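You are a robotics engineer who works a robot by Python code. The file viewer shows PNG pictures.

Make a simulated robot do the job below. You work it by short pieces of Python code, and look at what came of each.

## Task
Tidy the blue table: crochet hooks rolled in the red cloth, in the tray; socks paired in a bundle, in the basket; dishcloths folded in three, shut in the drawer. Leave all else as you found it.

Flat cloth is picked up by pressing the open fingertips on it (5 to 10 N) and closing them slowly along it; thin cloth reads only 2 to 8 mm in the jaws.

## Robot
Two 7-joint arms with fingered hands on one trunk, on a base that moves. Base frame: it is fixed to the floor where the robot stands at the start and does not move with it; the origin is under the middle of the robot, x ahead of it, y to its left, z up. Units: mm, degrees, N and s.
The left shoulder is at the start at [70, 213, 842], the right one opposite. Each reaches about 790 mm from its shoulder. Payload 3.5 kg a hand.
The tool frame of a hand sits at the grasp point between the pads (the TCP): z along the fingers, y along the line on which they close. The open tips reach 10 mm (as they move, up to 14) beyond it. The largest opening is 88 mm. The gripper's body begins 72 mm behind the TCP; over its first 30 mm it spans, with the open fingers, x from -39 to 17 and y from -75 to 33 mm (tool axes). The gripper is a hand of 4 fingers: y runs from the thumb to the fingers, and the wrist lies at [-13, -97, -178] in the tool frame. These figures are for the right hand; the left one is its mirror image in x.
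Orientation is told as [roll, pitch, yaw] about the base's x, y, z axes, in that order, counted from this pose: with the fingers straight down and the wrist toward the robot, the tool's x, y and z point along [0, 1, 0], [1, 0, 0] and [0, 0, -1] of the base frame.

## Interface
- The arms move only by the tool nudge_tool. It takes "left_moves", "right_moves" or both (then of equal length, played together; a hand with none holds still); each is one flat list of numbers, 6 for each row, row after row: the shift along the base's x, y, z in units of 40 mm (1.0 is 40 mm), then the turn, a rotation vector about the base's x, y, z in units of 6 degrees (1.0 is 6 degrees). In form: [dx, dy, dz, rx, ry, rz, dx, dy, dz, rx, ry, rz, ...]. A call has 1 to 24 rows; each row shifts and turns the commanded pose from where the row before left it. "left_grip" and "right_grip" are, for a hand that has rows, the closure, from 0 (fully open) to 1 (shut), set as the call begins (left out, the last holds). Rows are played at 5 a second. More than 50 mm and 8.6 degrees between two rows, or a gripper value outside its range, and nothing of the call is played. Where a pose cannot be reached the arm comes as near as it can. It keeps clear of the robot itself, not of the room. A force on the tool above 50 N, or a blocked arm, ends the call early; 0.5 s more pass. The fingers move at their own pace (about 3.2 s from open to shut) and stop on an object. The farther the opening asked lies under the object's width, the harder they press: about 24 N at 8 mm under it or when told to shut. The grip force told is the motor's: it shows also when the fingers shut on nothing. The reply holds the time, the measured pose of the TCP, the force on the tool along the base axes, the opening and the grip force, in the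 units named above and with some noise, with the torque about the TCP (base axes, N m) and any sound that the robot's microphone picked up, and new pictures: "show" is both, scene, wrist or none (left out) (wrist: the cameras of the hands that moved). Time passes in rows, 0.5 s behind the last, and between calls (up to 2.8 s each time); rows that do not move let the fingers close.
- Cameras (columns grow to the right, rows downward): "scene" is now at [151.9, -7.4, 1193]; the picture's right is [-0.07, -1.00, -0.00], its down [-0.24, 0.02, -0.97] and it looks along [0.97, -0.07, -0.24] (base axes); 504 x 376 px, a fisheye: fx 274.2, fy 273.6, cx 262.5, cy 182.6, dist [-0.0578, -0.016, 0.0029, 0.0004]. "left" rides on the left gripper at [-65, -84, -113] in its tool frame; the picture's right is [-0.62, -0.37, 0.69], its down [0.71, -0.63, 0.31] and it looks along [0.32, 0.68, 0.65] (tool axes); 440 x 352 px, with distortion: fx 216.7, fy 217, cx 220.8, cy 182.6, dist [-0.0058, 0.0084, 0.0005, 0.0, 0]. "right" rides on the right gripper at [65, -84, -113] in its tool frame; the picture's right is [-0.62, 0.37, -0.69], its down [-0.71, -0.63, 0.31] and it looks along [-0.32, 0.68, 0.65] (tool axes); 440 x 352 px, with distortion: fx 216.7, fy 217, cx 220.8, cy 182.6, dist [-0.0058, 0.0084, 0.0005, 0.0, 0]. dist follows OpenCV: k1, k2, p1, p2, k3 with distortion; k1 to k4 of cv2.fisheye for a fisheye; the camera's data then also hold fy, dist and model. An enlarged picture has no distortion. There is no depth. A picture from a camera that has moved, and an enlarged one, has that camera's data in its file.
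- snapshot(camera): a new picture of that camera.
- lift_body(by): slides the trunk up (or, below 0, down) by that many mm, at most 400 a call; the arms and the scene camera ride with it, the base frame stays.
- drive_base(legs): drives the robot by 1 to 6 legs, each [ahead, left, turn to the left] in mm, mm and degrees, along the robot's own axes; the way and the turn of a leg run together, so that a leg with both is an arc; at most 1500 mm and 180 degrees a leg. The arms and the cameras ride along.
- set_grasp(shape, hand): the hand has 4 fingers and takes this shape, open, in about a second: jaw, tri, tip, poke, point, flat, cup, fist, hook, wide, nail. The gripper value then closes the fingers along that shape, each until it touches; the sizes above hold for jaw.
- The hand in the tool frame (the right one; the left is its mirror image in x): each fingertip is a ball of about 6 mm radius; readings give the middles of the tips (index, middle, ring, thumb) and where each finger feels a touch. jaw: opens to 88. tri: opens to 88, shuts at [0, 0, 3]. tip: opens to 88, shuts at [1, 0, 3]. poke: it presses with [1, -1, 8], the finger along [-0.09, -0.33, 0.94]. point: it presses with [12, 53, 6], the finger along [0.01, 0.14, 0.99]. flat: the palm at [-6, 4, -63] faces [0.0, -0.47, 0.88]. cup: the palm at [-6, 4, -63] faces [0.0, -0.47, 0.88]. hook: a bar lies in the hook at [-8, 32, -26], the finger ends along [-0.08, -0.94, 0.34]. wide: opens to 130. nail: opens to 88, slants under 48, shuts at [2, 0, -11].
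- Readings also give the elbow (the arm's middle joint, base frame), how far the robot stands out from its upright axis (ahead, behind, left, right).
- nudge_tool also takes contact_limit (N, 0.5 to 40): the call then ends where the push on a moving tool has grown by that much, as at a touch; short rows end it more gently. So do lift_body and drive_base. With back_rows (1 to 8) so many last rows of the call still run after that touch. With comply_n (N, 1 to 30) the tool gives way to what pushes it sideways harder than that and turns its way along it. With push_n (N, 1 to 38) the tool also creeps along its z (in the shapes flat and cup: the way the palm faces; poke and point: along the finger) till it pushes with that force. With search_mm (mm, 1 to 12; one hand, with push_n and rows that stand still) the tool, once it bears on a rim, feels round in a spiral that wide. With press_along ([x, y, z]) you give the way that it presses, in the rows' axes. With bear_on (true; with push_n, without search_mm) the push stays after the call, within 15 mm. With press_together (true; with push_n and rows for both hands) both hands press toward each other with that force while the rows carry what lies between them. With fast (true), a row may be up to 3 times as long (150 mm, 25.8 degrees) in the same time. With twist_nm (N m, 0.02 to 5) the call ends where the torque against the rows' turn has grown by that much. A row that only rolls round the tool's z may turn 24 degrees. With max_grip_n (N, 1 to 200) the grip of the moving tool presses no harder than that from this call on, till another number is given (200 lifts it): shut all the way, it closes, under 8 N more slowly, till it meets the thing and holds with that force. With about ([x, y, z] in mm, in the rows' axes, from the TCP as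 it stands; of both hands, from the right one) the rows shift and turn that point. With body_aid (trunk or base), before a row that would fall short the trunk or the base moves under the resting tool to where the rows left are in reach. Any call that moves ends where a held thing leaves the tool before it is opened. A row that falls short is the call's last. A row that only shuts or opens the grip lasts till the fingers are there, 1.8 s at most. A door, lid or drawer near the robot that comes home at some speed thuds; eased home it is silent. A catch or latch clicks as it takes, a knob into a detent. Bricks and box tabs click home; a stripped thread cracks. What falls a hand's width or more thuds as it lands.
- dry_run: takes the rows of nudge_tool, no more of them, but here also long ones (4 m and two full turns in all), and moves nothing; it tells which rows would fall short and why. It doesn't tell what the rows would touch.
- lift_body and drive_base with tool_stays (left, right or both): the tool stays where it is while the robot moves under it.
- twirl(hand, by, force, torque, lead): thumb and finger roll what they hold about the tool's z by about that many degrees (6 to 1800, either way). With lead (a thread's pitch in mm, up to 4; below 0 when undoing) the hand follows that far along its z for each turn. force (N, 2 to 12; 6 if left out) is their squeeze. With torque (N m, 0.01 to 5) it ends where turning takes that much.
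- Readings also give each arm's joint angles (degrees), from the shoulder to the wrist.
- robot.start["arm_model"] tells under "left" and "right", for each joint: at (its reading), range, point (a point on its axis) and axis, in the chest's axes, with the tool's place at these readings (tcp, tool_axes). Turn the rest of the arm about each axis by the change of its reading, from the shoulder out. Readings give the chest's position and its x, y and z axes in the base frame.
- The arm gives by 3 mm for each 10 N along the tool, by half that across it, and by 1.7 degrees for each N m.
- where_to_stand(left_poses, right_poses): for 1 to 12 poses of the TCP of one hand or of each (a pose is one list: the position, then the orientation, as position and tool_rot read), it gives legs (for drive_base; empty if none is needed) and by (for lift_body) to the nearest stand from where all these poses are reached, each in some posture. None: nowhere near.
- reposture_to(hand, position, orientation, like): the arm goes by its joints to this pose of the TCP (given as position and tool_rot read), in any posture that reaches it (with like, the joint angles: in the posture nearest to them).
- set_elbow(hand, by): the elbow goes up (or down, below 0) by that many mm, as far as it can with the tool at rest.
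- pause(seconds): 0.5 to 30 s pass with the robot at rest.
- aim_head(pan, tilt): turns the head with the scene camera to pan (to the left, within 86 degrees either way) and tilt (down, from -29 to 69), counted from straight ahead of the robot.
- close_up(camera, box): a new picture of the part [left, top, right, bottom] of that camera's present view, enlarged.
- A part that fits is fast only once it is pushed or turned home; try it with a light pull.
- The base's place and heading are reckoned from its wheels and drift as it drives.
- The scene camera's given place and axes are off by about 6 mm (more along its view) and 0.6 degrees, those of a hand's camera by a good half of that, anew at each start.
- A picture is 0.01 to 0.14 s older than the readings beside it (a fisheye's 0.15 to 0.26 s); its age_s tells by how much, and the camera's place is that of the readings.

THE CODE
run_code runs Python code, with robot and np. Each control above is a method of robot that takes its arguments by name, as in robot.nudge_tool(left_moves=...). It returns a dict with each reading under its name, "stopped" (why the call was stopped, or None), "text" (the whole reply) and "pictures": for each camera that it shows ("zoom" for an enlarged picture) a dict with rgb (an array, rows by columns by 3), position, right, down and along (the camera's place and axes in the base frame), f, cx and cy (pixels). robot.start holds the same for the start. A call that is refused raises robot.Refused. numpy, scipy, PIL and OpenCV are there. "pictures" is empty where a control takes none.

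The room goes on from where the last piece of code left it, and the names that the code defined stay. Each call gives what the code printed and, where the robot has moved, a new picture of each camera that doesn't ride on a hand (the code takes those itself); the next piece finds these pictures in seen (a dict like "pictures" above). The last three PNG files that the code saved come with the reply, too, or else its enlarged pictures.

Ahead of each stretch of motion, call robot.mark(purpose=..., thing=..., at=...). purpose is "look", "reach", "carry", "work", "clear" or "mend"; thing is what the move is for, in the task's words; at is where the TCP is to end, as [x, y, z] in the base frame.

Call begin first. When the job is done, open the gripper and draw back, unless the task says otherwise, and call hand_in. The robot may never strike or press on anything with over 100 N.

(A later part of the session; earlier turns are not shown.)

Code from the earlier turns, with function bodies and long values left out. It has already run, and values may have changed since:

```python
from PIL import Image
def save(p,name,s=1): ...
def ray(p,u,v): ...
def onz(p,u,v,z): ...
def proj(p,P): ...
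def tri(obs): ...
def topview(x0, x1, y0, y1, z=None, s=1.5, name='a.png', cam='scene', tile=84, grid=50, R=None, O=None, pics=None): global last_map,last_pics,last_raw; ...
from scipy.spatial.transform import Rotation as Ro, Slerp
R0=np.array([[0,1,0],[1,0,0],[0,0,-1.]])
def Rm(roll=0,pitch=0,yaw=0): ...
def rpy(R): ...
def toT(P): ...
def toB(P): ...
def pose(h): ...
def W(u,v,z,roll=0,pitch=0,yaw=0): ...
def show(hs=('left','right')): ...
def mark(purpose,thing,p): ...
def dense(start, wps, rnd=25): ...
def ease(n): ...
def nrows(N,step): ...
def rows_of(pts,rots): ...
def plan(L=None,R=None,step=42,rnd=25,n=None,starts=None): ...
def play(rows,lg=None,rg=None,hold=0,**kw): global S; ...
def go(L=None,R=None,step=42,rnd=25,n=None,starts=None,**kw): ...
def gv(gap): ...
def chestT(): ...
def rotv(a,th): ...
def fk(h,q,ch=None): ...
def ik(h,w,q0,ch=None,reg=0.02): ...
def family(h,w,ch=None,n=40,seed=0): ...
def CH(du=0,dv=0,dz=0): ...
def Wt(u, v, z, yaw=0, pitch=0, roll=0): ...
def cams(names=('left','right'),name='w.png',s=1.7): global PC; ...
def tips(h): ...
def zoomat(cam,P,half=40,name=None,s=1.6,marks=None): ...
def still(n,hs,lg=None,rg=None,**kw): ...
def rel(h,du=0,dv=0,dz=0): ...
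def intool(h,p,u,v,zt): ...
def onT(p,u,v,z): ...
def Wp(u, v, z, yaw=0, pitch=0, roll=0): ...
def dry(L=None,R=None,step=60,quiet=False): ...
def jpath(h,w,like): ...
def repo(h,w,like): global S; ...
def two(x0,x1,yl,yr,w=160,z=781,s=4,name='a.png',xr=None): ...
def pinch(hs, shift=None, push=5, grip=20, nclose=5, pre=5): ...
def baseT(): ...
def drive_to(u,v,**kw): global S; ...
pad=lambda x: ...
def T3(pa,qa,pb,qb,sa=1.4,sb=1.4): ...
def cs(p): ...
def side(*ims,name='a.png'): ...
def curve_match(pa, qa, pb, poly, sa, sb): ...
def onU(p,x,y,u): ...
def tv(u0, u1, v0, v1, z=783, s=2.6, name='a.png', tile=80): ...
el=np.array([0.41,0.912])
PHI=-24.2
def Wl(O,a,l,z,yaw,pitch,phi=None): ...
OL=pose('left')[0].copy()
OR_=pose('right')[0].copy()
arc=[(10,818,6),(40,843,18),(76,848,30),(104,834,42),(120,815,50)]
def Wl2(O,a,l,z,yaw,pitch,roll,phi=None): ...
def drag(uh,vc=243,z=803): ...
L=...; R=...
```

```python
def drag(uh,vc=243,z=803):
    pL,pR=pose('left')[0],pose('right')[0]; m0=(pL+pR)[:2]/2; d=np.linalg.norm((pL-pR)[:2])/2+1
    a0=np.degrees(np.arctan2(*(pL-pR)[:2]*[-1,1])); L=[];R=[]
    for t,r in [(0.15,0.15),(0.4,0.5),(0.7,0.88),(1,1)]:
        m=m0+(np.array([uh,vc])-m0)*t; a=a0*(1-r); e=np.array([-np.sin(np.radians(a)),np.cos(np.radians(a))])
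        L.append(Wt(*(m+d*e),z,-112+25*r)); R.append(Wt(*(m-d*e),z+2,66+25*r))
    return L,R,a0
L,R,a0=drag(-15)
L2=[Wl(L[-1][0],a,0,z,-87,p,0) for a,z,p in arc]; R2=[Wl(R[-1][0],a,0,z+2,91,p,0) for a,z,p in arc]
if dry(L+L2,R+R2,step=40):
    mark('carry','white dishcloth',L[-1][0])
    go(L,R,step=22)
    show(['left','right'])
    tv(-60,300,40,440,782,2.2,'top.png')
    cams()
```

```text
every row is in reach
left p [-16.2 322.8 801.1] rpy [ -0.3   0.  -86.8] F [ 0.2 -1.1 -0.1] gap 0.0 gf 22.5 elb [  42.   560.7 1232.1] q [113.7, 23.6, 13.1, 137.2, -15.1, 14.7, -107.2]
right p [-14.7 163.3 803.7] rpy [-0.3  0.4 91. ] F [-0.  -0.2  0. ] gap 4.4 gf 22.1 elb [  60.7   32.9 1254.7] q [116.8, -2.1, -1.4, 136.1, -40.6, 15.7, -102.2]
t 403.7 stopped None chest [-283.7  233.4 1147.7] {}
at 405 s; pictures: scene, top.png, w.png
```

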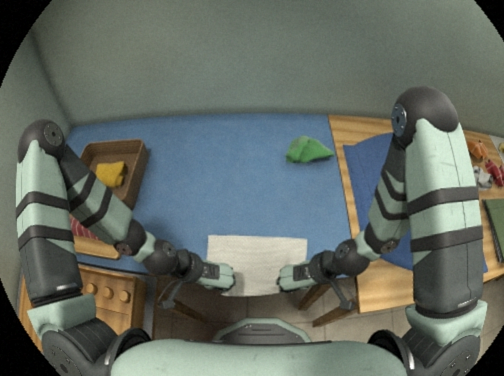

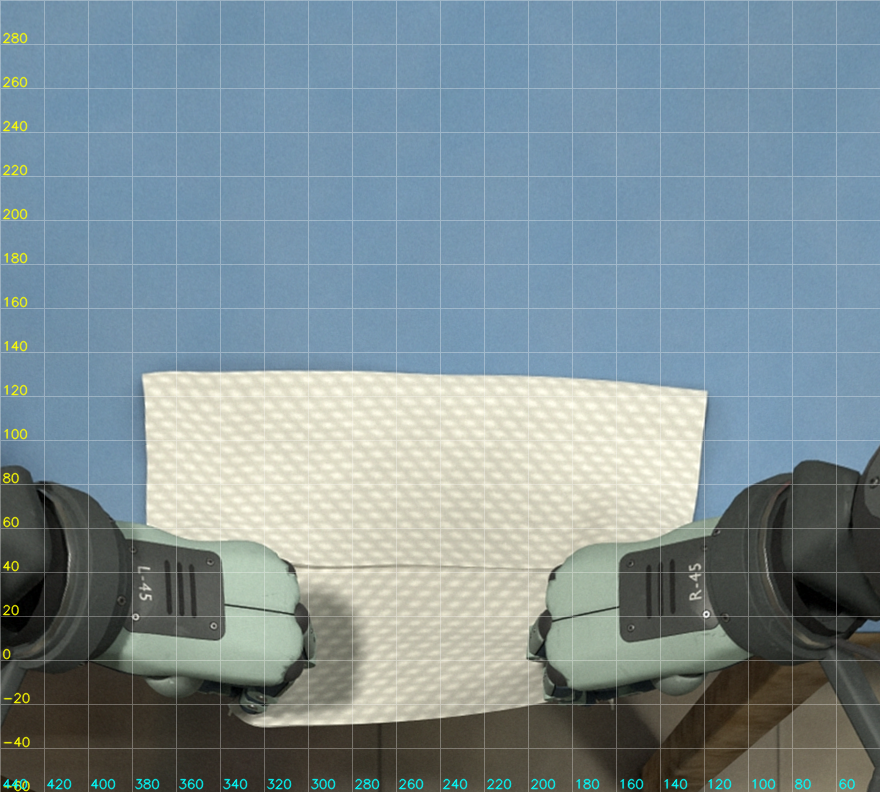

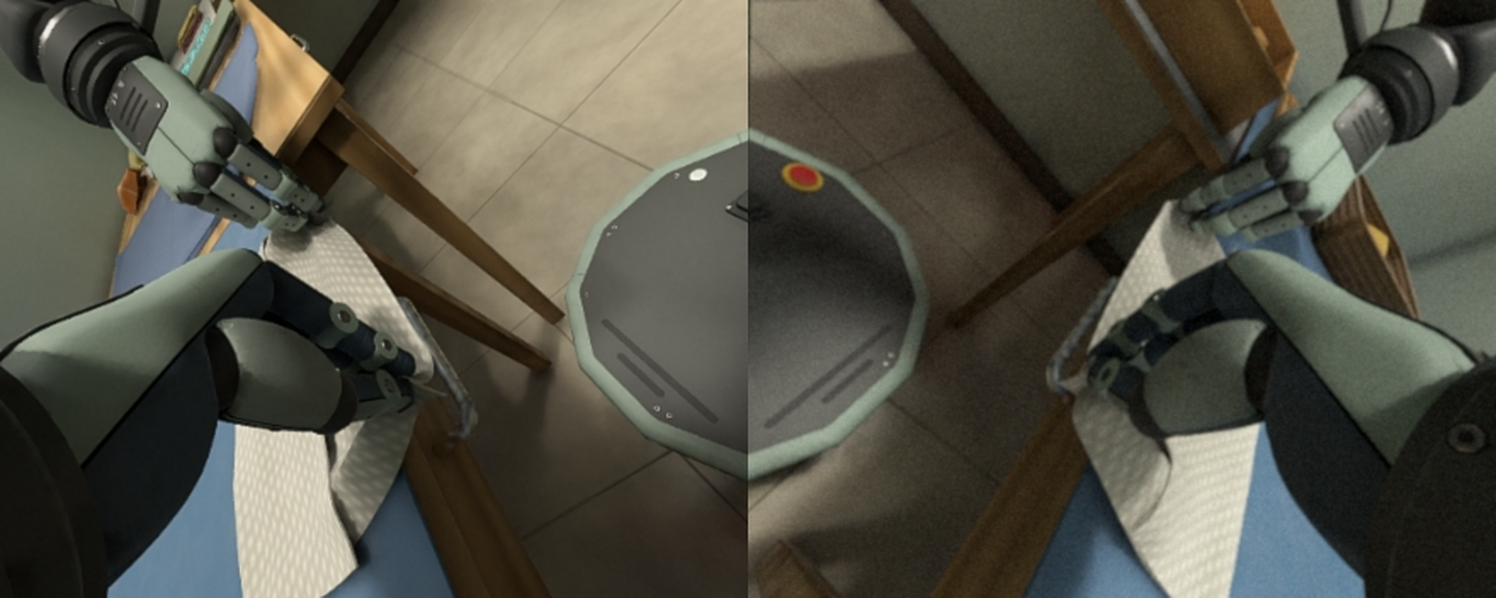

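```python
arc=[(-5,822,5),(18,839,15),(46,845,27),(76,836,40),(100,815,50)]
L=[Wp(u,323+3*i/4,z,-87,p) for i,(u,z,p) in enumerate(arc)]; R=[Wp(u,163.5+3*i/4,z+2,91,p) for i,(u,z,p) in enumerate(arc)]
if dry(L,R,step=40):
    mark('work','white dishcloth',L[-1][0])
    go(L,R,step=24)
    show(['left','right'])
    tv(-60,300,40,440,782,2.2,'top.png')
    cams()
```

```text
every row is in reach
left p [ 99.3 325.8 814.7] rpy [-49.9   2.3 -88.2] F [ 0.1 -1.1  0.6] gap 0.0 gf 21.8 elb [  67.4  525.8 1142.1] q [93.9, 17.8, 29.3, 72.6, -13.0, -68.6, -62.0]
right p [100.8 166.4 816.4] rpy [50.1 -0.8 90.4] F [0.  0.  0.2] gap 4.4 gf 22.2 elb [  76.3  -31.  1124. ] q [90.7, 12.4, 21.0, 65.6, -42.9, -68.2, -40.9]
t 411.8 stopped None chest [-282.4  232.7 1147.5] {}
at 412 s; pictures: scene, top.png, w.png
```

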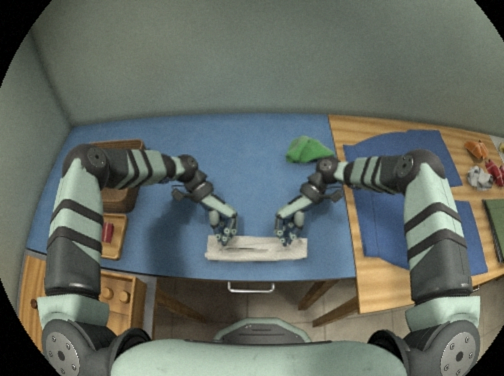

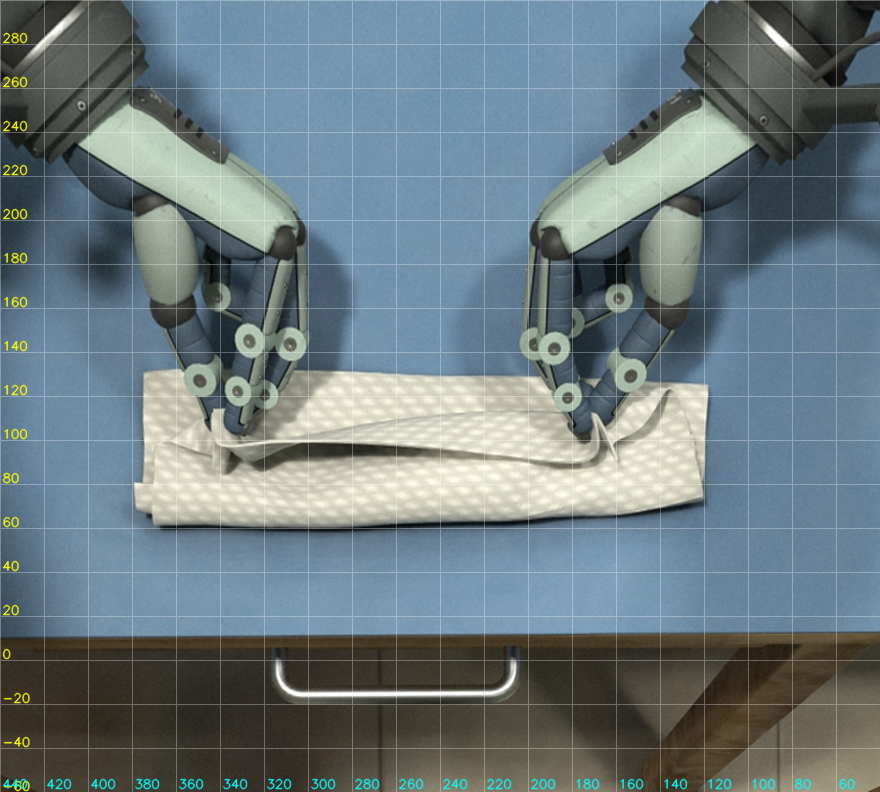

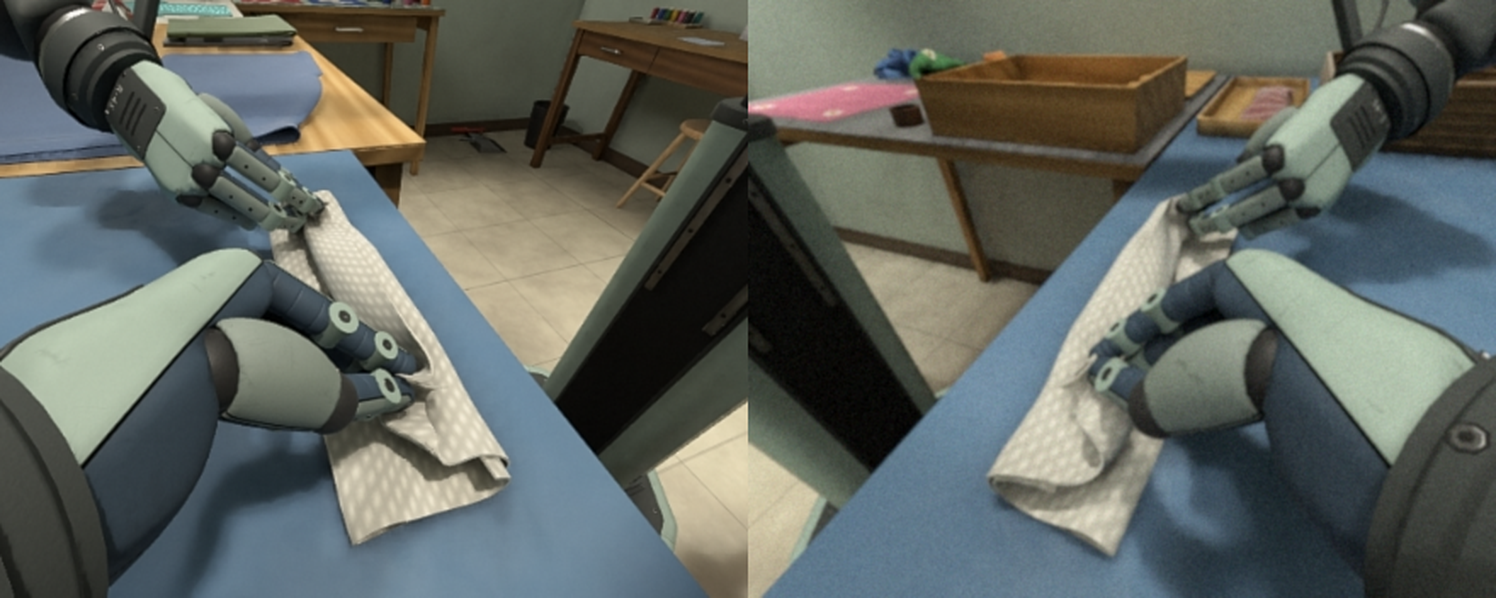

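```python
L=[Wp(85,326,822,-87,52),Wp(70,326,820,-87,54)]; R=[Wp(82,165.5,824,91,52),Wp(64,164.5,822,91,54)]
if dry(L,R,step=40):
    mark('work','white dishcloth',L[-1][0])
    go(L,R,n=5,hold=1)
    show(['left','right'])
    tv(-20,200,80,420,782,2.6,'top.png')
    cams()
    z1,i1=zoomat('left',[70,360,795],half=70,s=1.4); z2,i2=zoomat('right',[70,130,795],half=70,s=1.4); Image.fromarray(np.hstack([i1,i2])).save('z.png')
```

```text
every row is in reach
left p [ 70.4 325.9 819.6] rpy [-54.    2.3 -88.3] F [ 0.2 -1.4  0.8] gap 0.0 gf 22.8 elb [  64.3  534.2 1146.9] q [94.9, 19.4, 28.7, 78.7, -12.9, -67.4, -60.9]
right p [ 63.3 164.6 821.8] rpy [53.8 -1.2 90.7] F [ 0.3 -0.1  0.4] gap 4.4 gf 21.9 elb [  75.9  -33.1 1139.9] q [93.8, 12.6, 17.0, 75.5, -44.1, -64.0, -41.9]
t 413.4 stopped None chest [-282.3  232.6 1147.5] {}
at 413 s; pictures: scene, top.png, w.png, z.png
```

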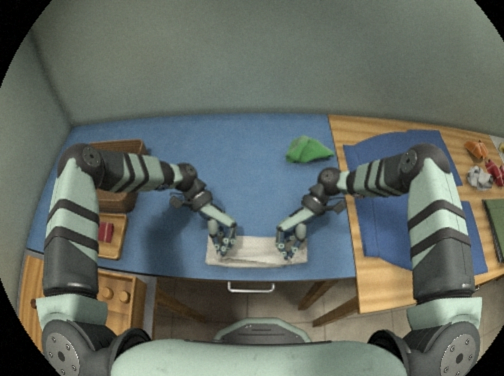

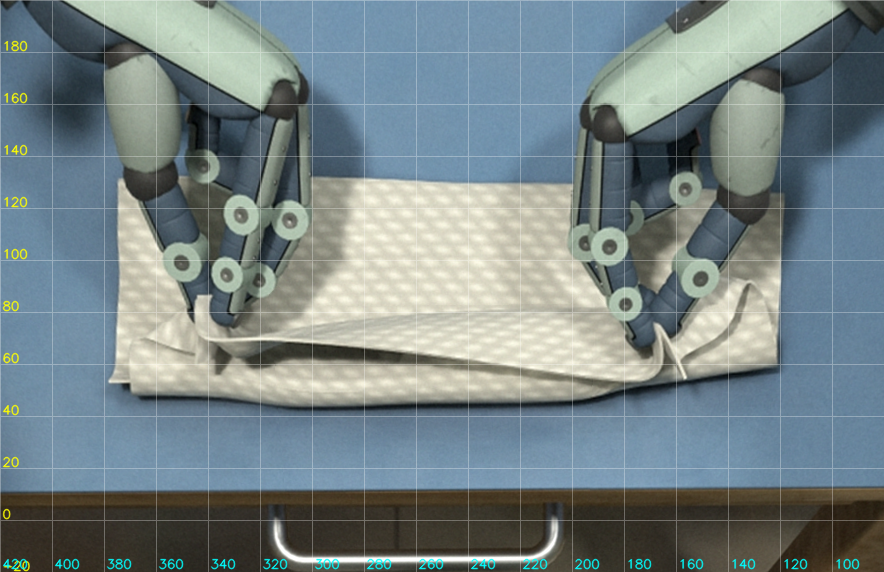

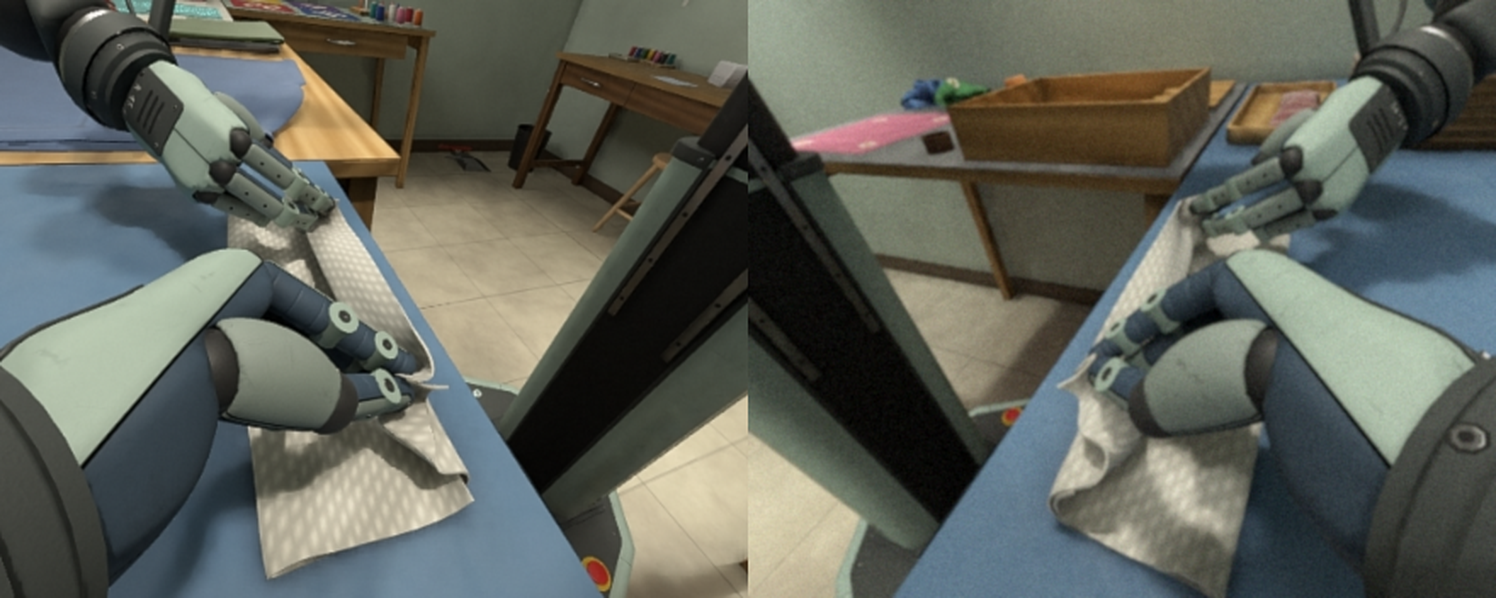

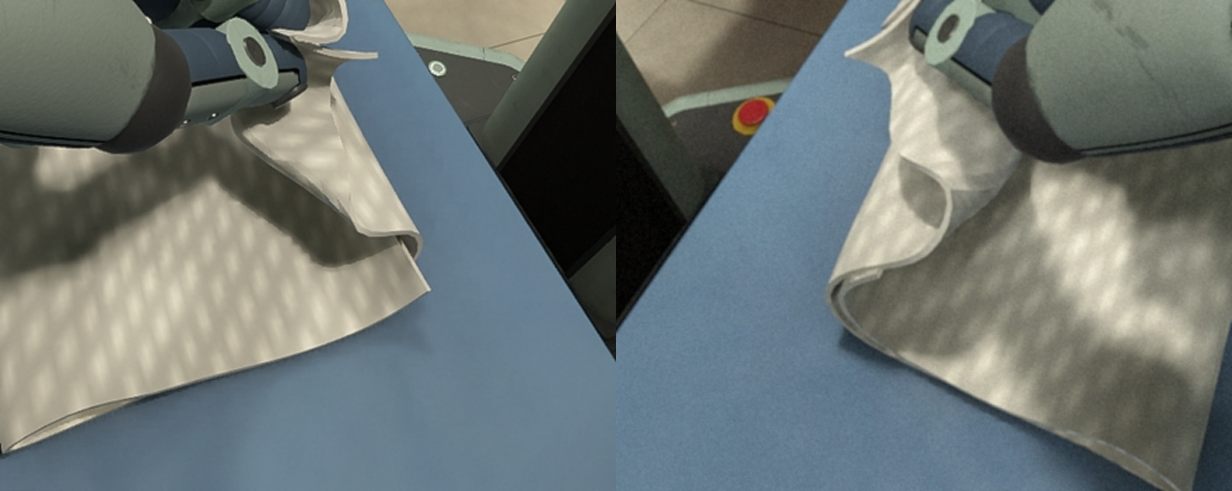

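```python
L=[Wp(78,327,817,-87,55)]; R=[Wp(71,163.5,819,91,55)]
mark('clear','white dishcloth',[100,338,820])
go(L,R,n=2)
L=[Wp(92,338,818,-87,55)]; R=[Wp(85,153,820,91,55)]
go(L,R,n=6,lg=gv(36),rg=gv(36),hold=1)
show(['left','right'])
tv(-20,200,80,420,782,2.6,'top.png')
cams()
z1,i1=zoomat('left',[80,350,795],half=80,s=1.4); z2,i2=zoomat('right',[80,140,795],half=80,s=1.4); Image.fromarray(np.hstack([i1,i2])).save('z.png')
```

```text
left p [ 92.3 337.7 818. ] rpy [-55.    2.6 -88.4] F [ 0.4 -1.   0.9] gap 35.6 gf 0.0 elb [  65.1  532.1 1131.9] q [91.9, 19.2, 30.2, 70.6, -12.9, -73.7, -59.9]
right p [ 85.9 152.8 819.8] rpy [55.5 -0.6 90.7] F [ 0.3 -0.3  0.3] gap 36.4 gf 0.0 elb [  72.9  -42.6 1116.1] q [88.9, 15.1, 22.9, 66.1, -42.9, -72.6, -38.7]
t 416.0 stopped None chest [-282.3  232.6 1147.5] {}
at 416 s; pictures: scene, top.png, w.png, z.png
```

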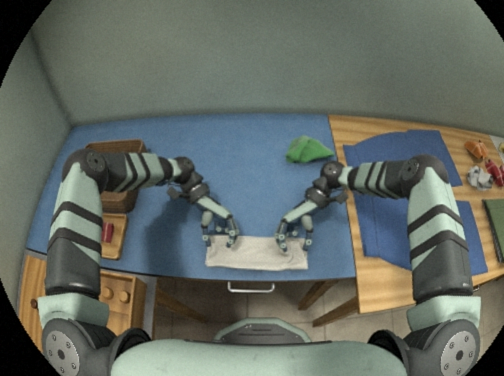

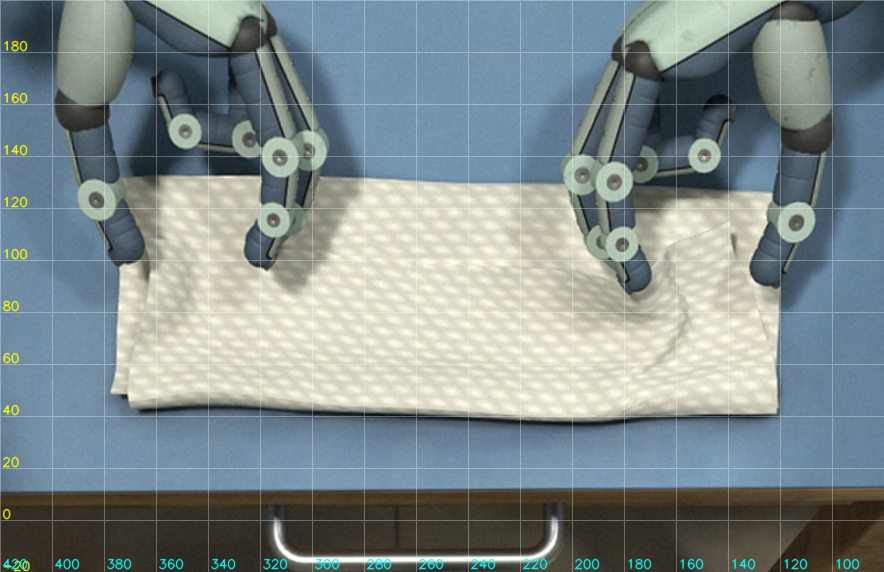

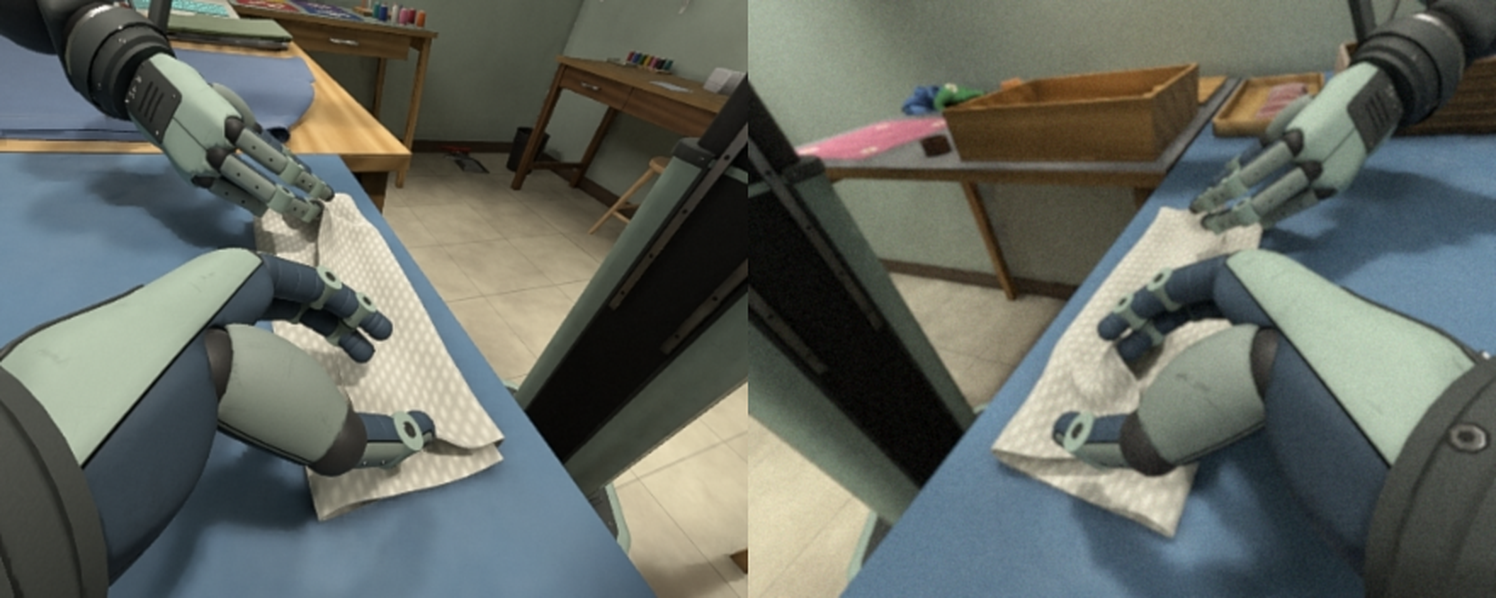

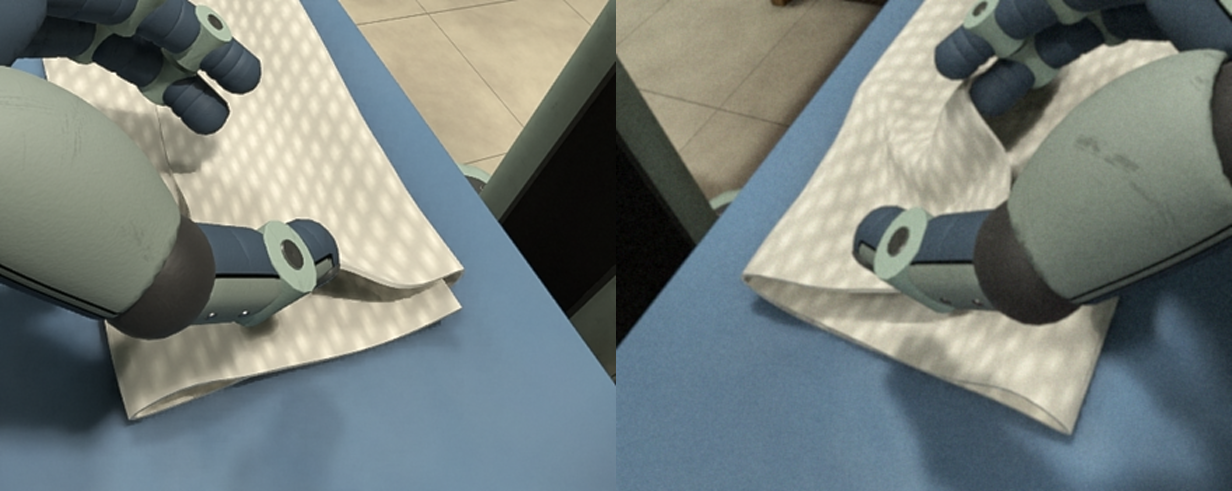

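```python
z0,i0=zoomat('scene',[425,90,795],half=32,s=2.0,name='z.png')
print(i0.shape)
tv(340,520,-20,200,790,4,'top.png',tile=50)
```

```text
(1008, 1008, 3)
at 416 s; pictures: z.png, top.png
```

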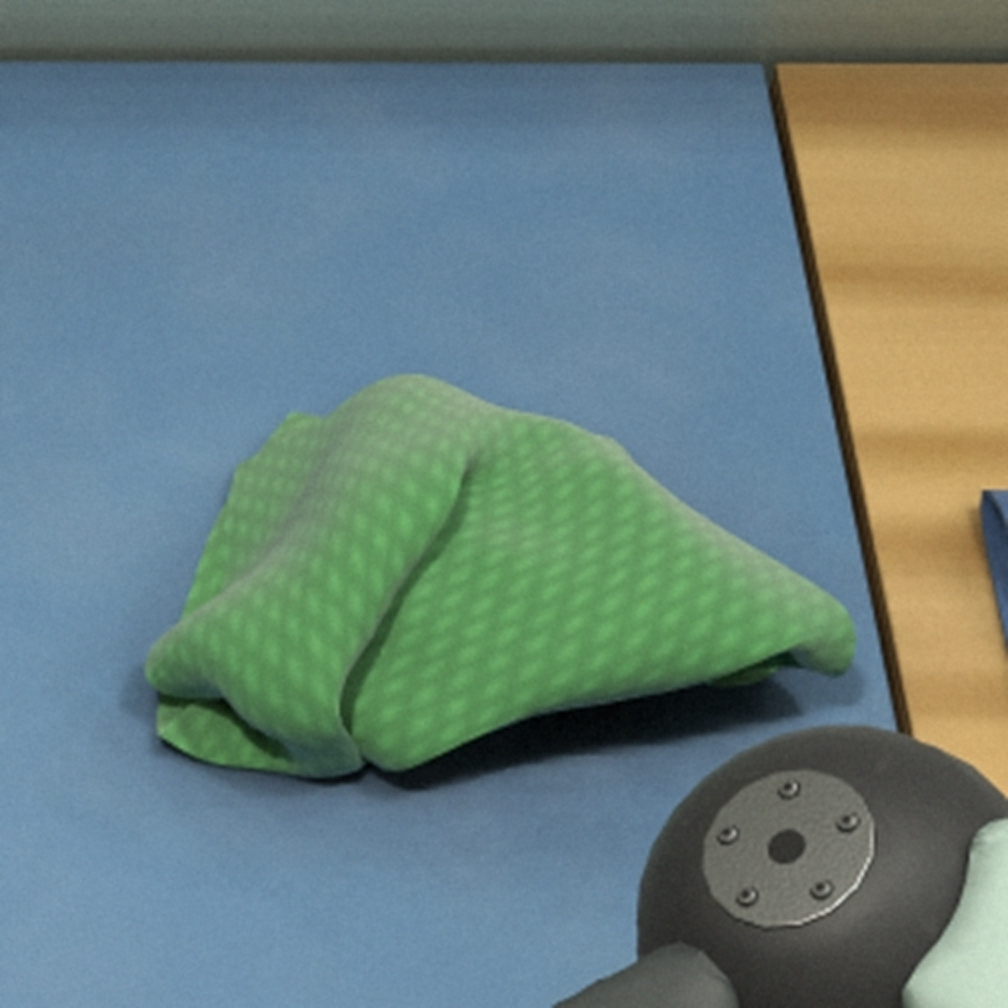

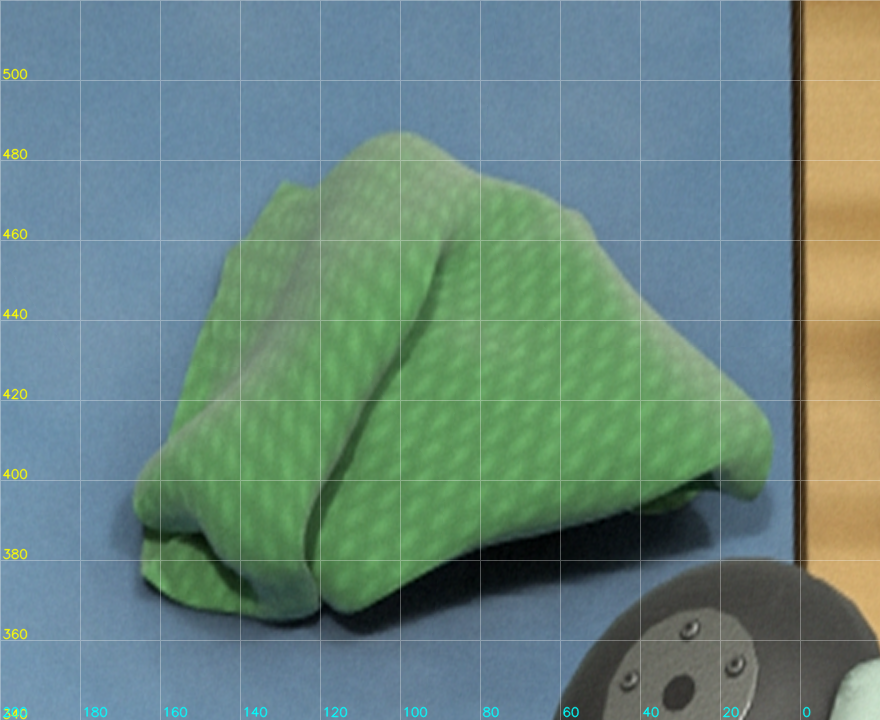

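```python
L=[Wp(118,340,836,-87,48),Wp(190,335,865,-75,10),Wp(275,300,845,-60,-10)]
R=[Wp(112,150,838,91,48),Wp(190,140,880,60,10),Wp(300,110,855,10,-15)]
if dry(L,R,step=40):
    mark('reach','green dishcloth',R[-1][0])
    go(L,R,step=40)
    show(['left','right'])
    tv(-20,200,80,420,782,2.6,'top.png')
    cams()
    zl,i1=zoomat('left',[420,110,795],half=60,s=1.7); zr,i2=zoomat('right',[420,100,795],half=75,s=1.7); Image.fromarray(np.hstack([i1,i2])).save('z.png')
```

```text
every row is in reach
left p [275.2 299.9 845.2] rpy [  8.8  -5.2 -60.3] F [-0.2 -0.9 -0.3] gap 35.6 gf 0.1 elb [  55.7  509.  1240.9] q [114.0, 14.1, 23.3, 93.5, -9.1, 1.8, -70.6]
right p [299.3 110.3 855.4] rpy [ -3.  -15.   10.7] F [-0.3  0.   0.1] gap 36.4 gf 0.1 elb [  51.   44. 1277.] q [121.4, -3.2, 8.8, 104.9, 4.5, 35.8, -5.6]
t 419.9 stopped None chest [-282.5  232.9 1147.5] {}
at 420 s; pictures: scene, top.png, w.png, z.png
```

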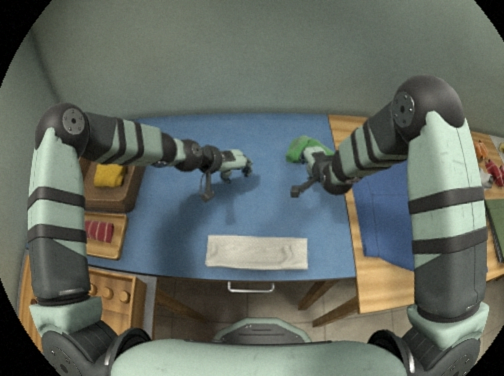

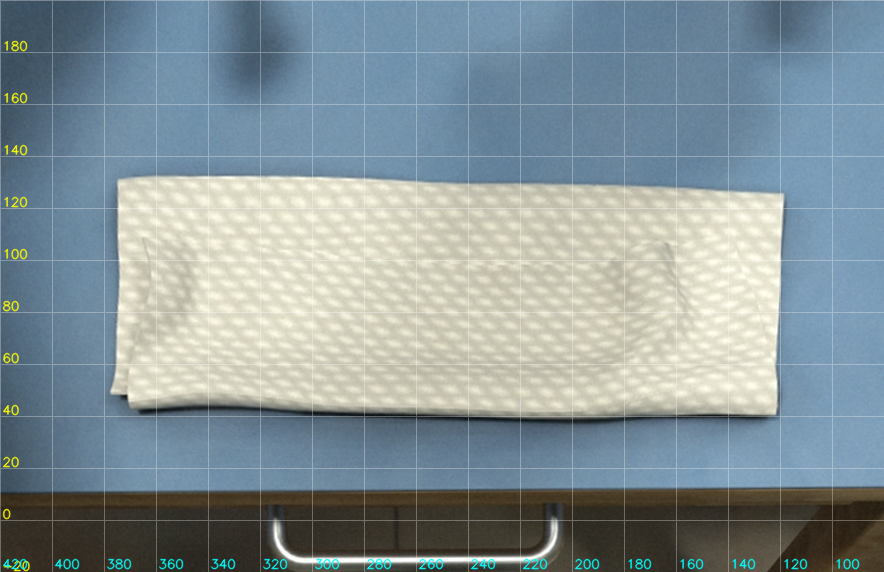

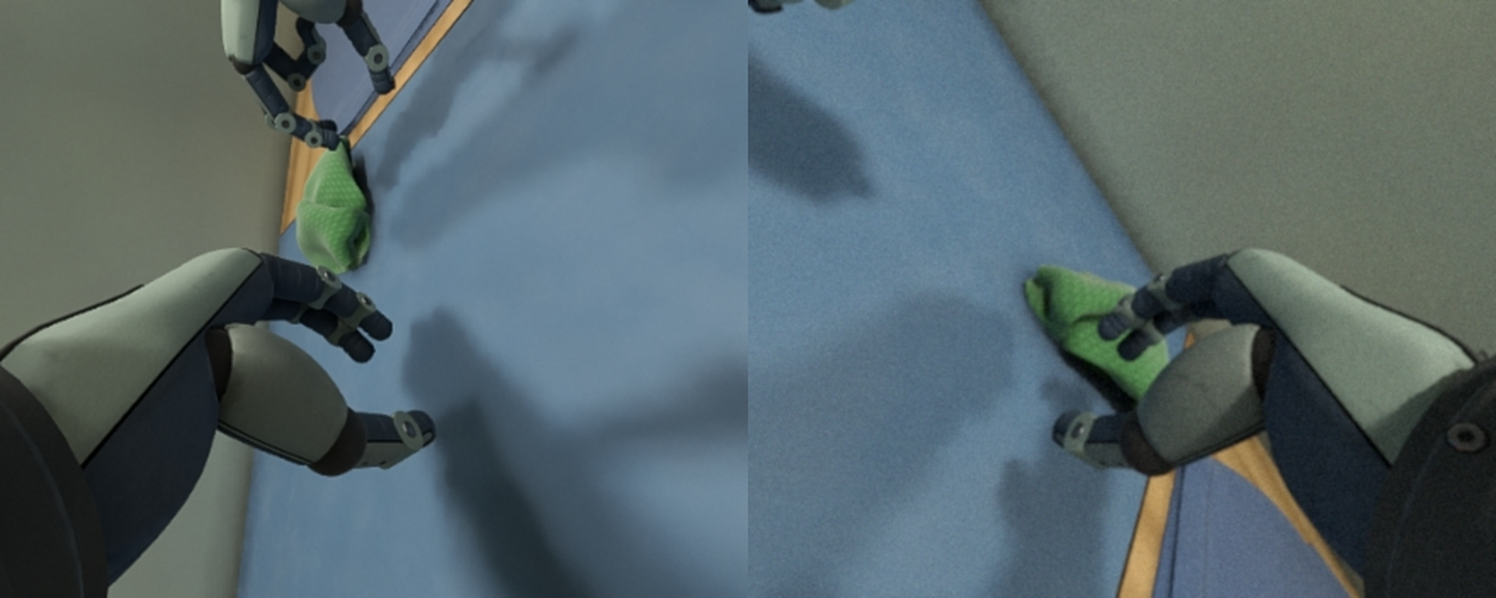

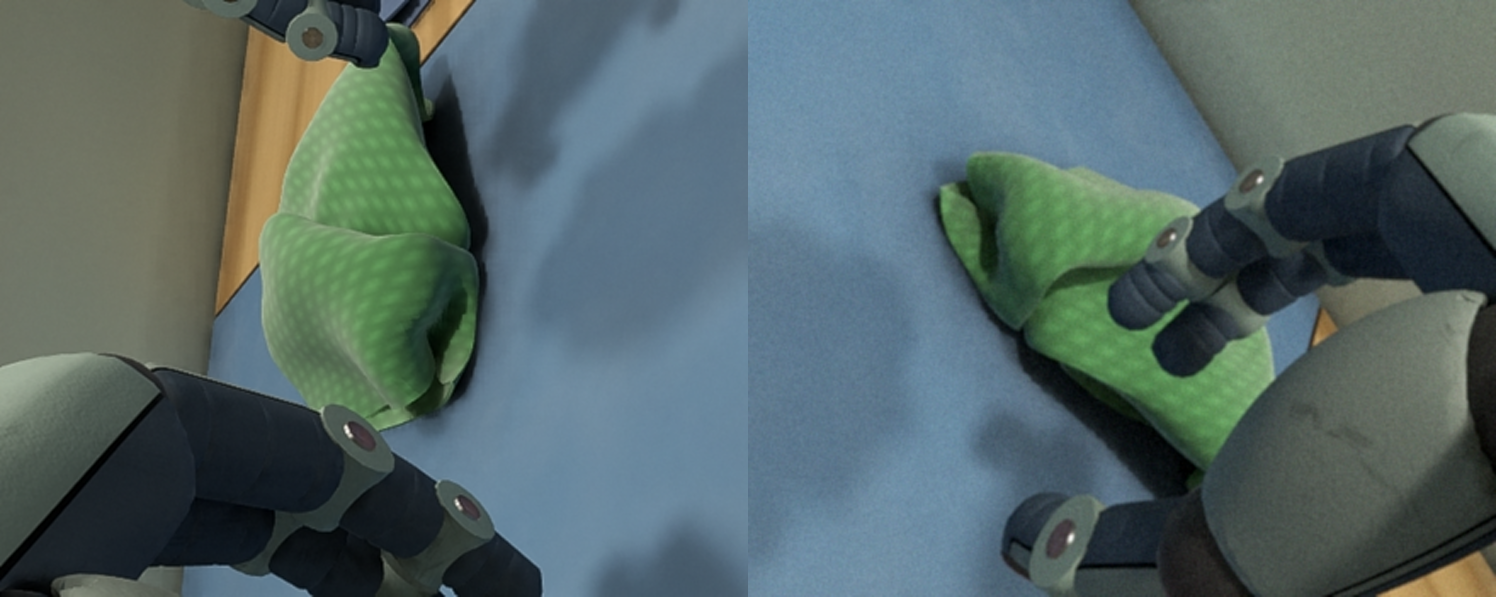

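```python
zl,i1=zoomat('left',[400,155,790],half=26,s=1.7); zr,i2=zoomat('right',[385,150,790],half=28,s=1.7); Image.fromarray(np.hstack([i1,i2])).save('z.png')
zl2,i3=zoomat('left',[400,50,795],half=26,s=1.7); z0,i4=zoomat('scene',[400,150,790],half=14,s=1.19)
print(i3.shape,i4.shape)
h=min(i3.shape[0],i4.shape[0]); Image.fromarray(np.hstack([i3[:h],i4[:h]])).save('z2.png')
```

```text
(597, 748, 3) (600, 600, 3)
at 420 s; pictures: z.png, z2.png
```

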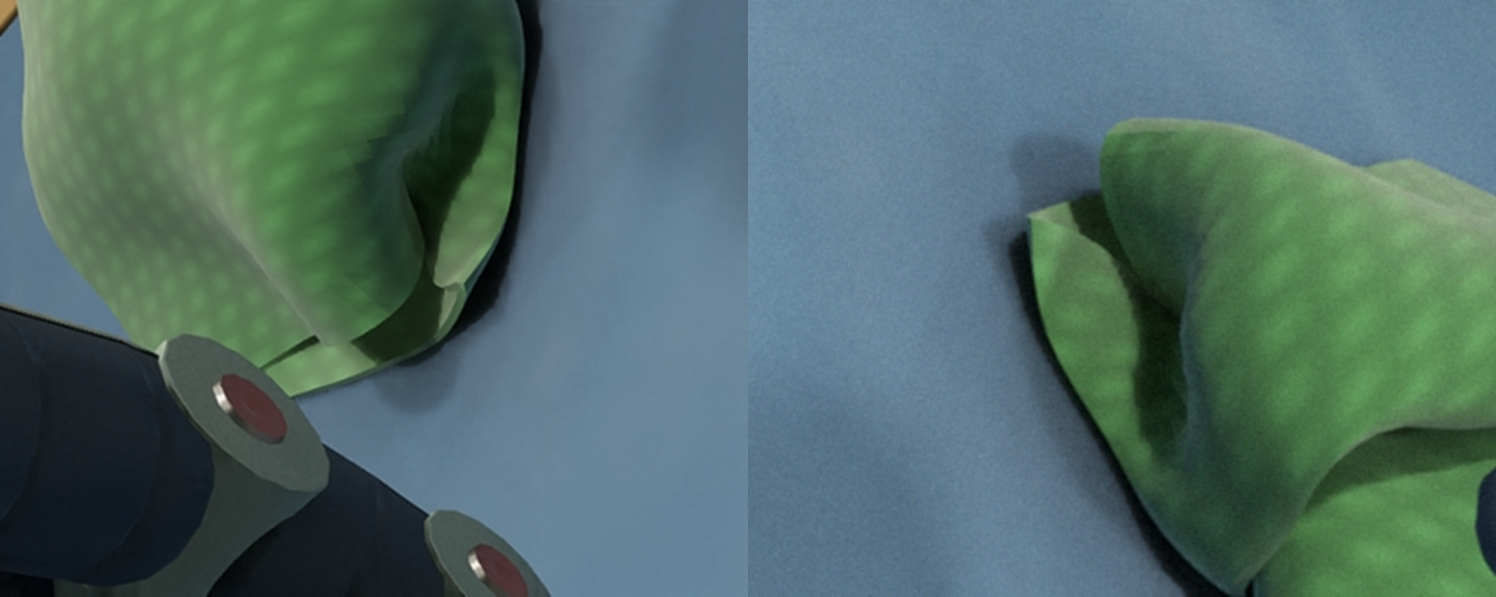

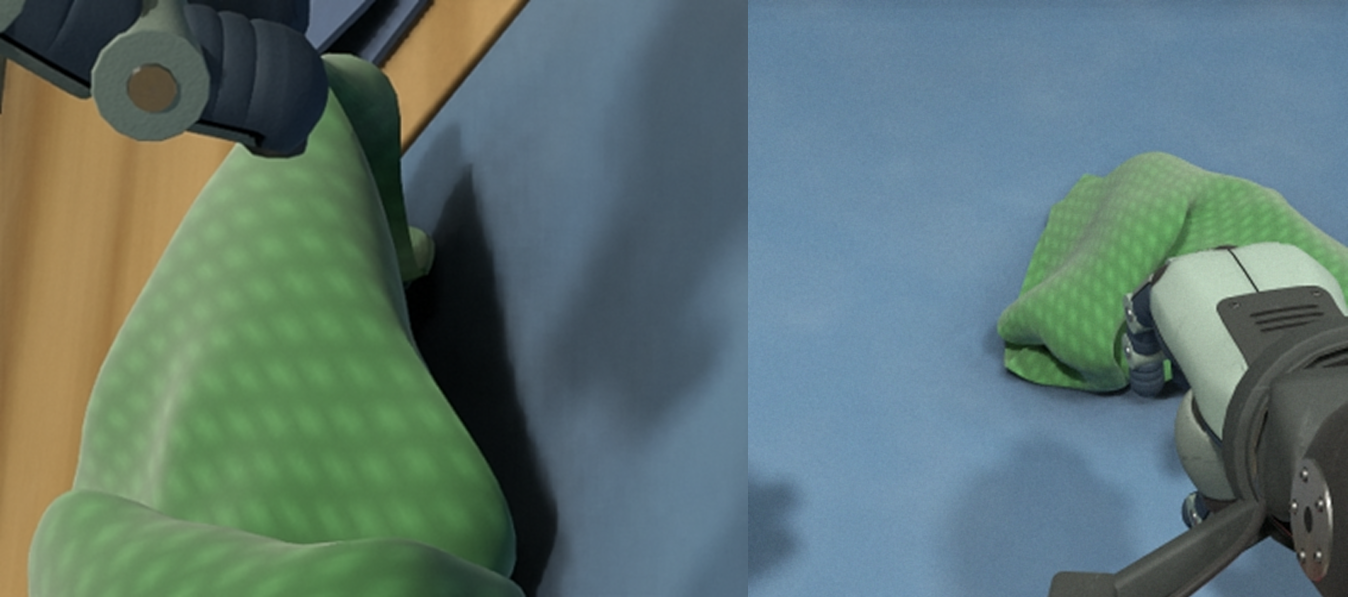

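```python
print('nose',T3(zl,(345,340),zr,(362,135),1.7,1.7))
print('edge fold',T3(zl,(463,288),zr,(282,215),1.7,1.7))
zl,i1=zoomat('left',[415,120,805],half=45,s=1.7); zr,i2=zoomat('right',[415,120,805],half=50,s=1.7)
marks=[[400,150,812],[415,130,820],[430,115,825],[445,100,828]]
zl,i1=zoomat('left',[415,120,805],half=45,s=1.7,marks=marks); zr,i2=zoomat('right',[415,120,805],half=50,s=1.7,marks=marks); Image.fromarray(np.hstack([i1,i2])).save('z.png')
z0,i4=zoomat('scene',[420,110,805],half=26,s=1.5,marks=marks,name='z2.png')
```

```text
nose (array([395., 166., 796.]), [array([ 6.9, -0.4]), array([ 6.3, -5. ])])
edge fold (array([380., 163., 790.]), [array([-1.3,  0.1]), array([-1.5,  1.1])])
at 420 s; pictures: z.png, z2.png
```

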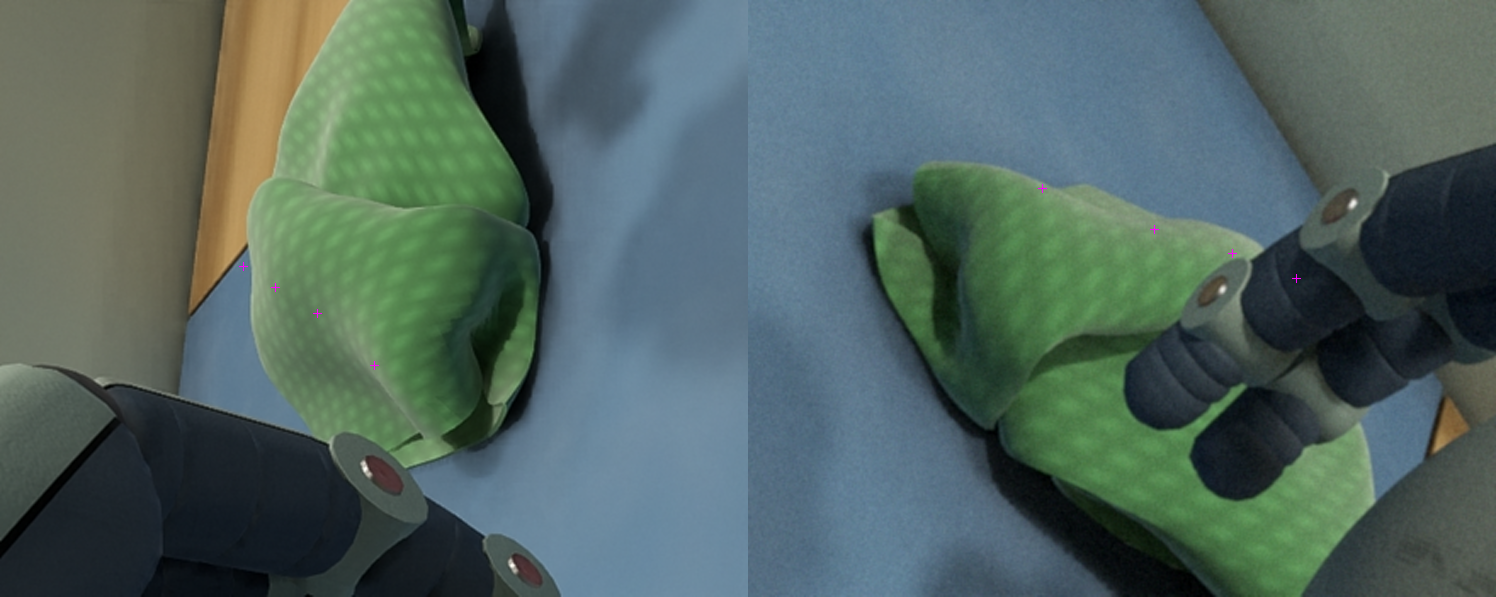

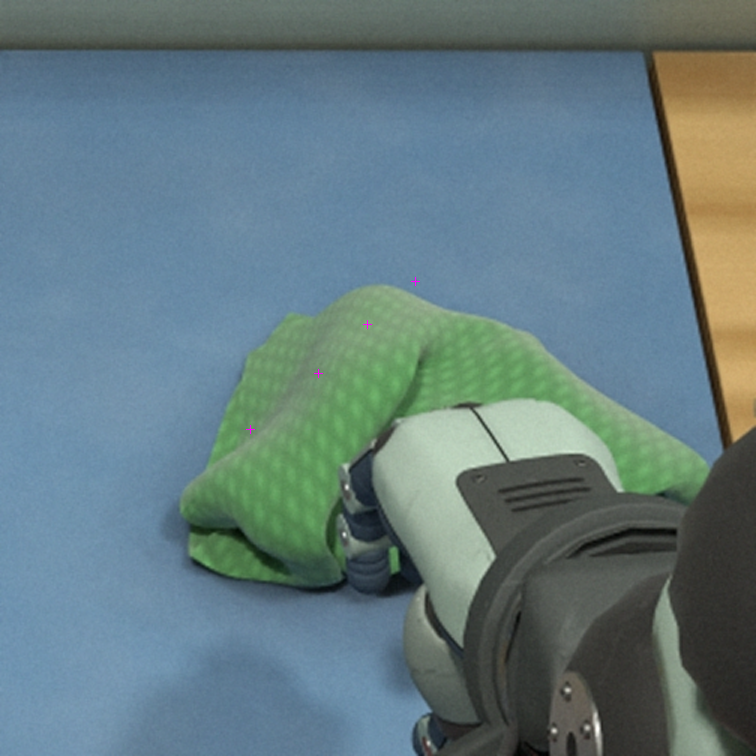

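```python
R=[Wt(375,133,850,28,-14),Wt(396,140,825,35,-12),Wt(401,143,803,35,-12)]
if dry(R=R,step=40):
    mark('reach','green dishcloth',R[-1][0])
    go(R=R,step=34,rg=gv(40))
    show(['right'])
    zl,i1=zoomat('left',[402,143,805],half=45,s=1.7); zr,i2=zoomat('right',[402,143,805],half=70,s=1.7); Image.fromarray(np.hstack([i1,i2])).save('z.png')
```

```text
every row is in reach
right p [401.5 142.6 802.8] rpy [ -0.1 -11.7  34.9] F [-0.1 -0.7  1.3] gap 40.0 gf 0.1 elb [  81.8   22.8 1150. ] q [96.1, 0.2, 1.2, 53.3, -24.3, 0.3, -25.5]
t 421.6 stopped None chest [-282.4  232.8 1147.5] {}
at 422 s; pictures: scene, z.png
```

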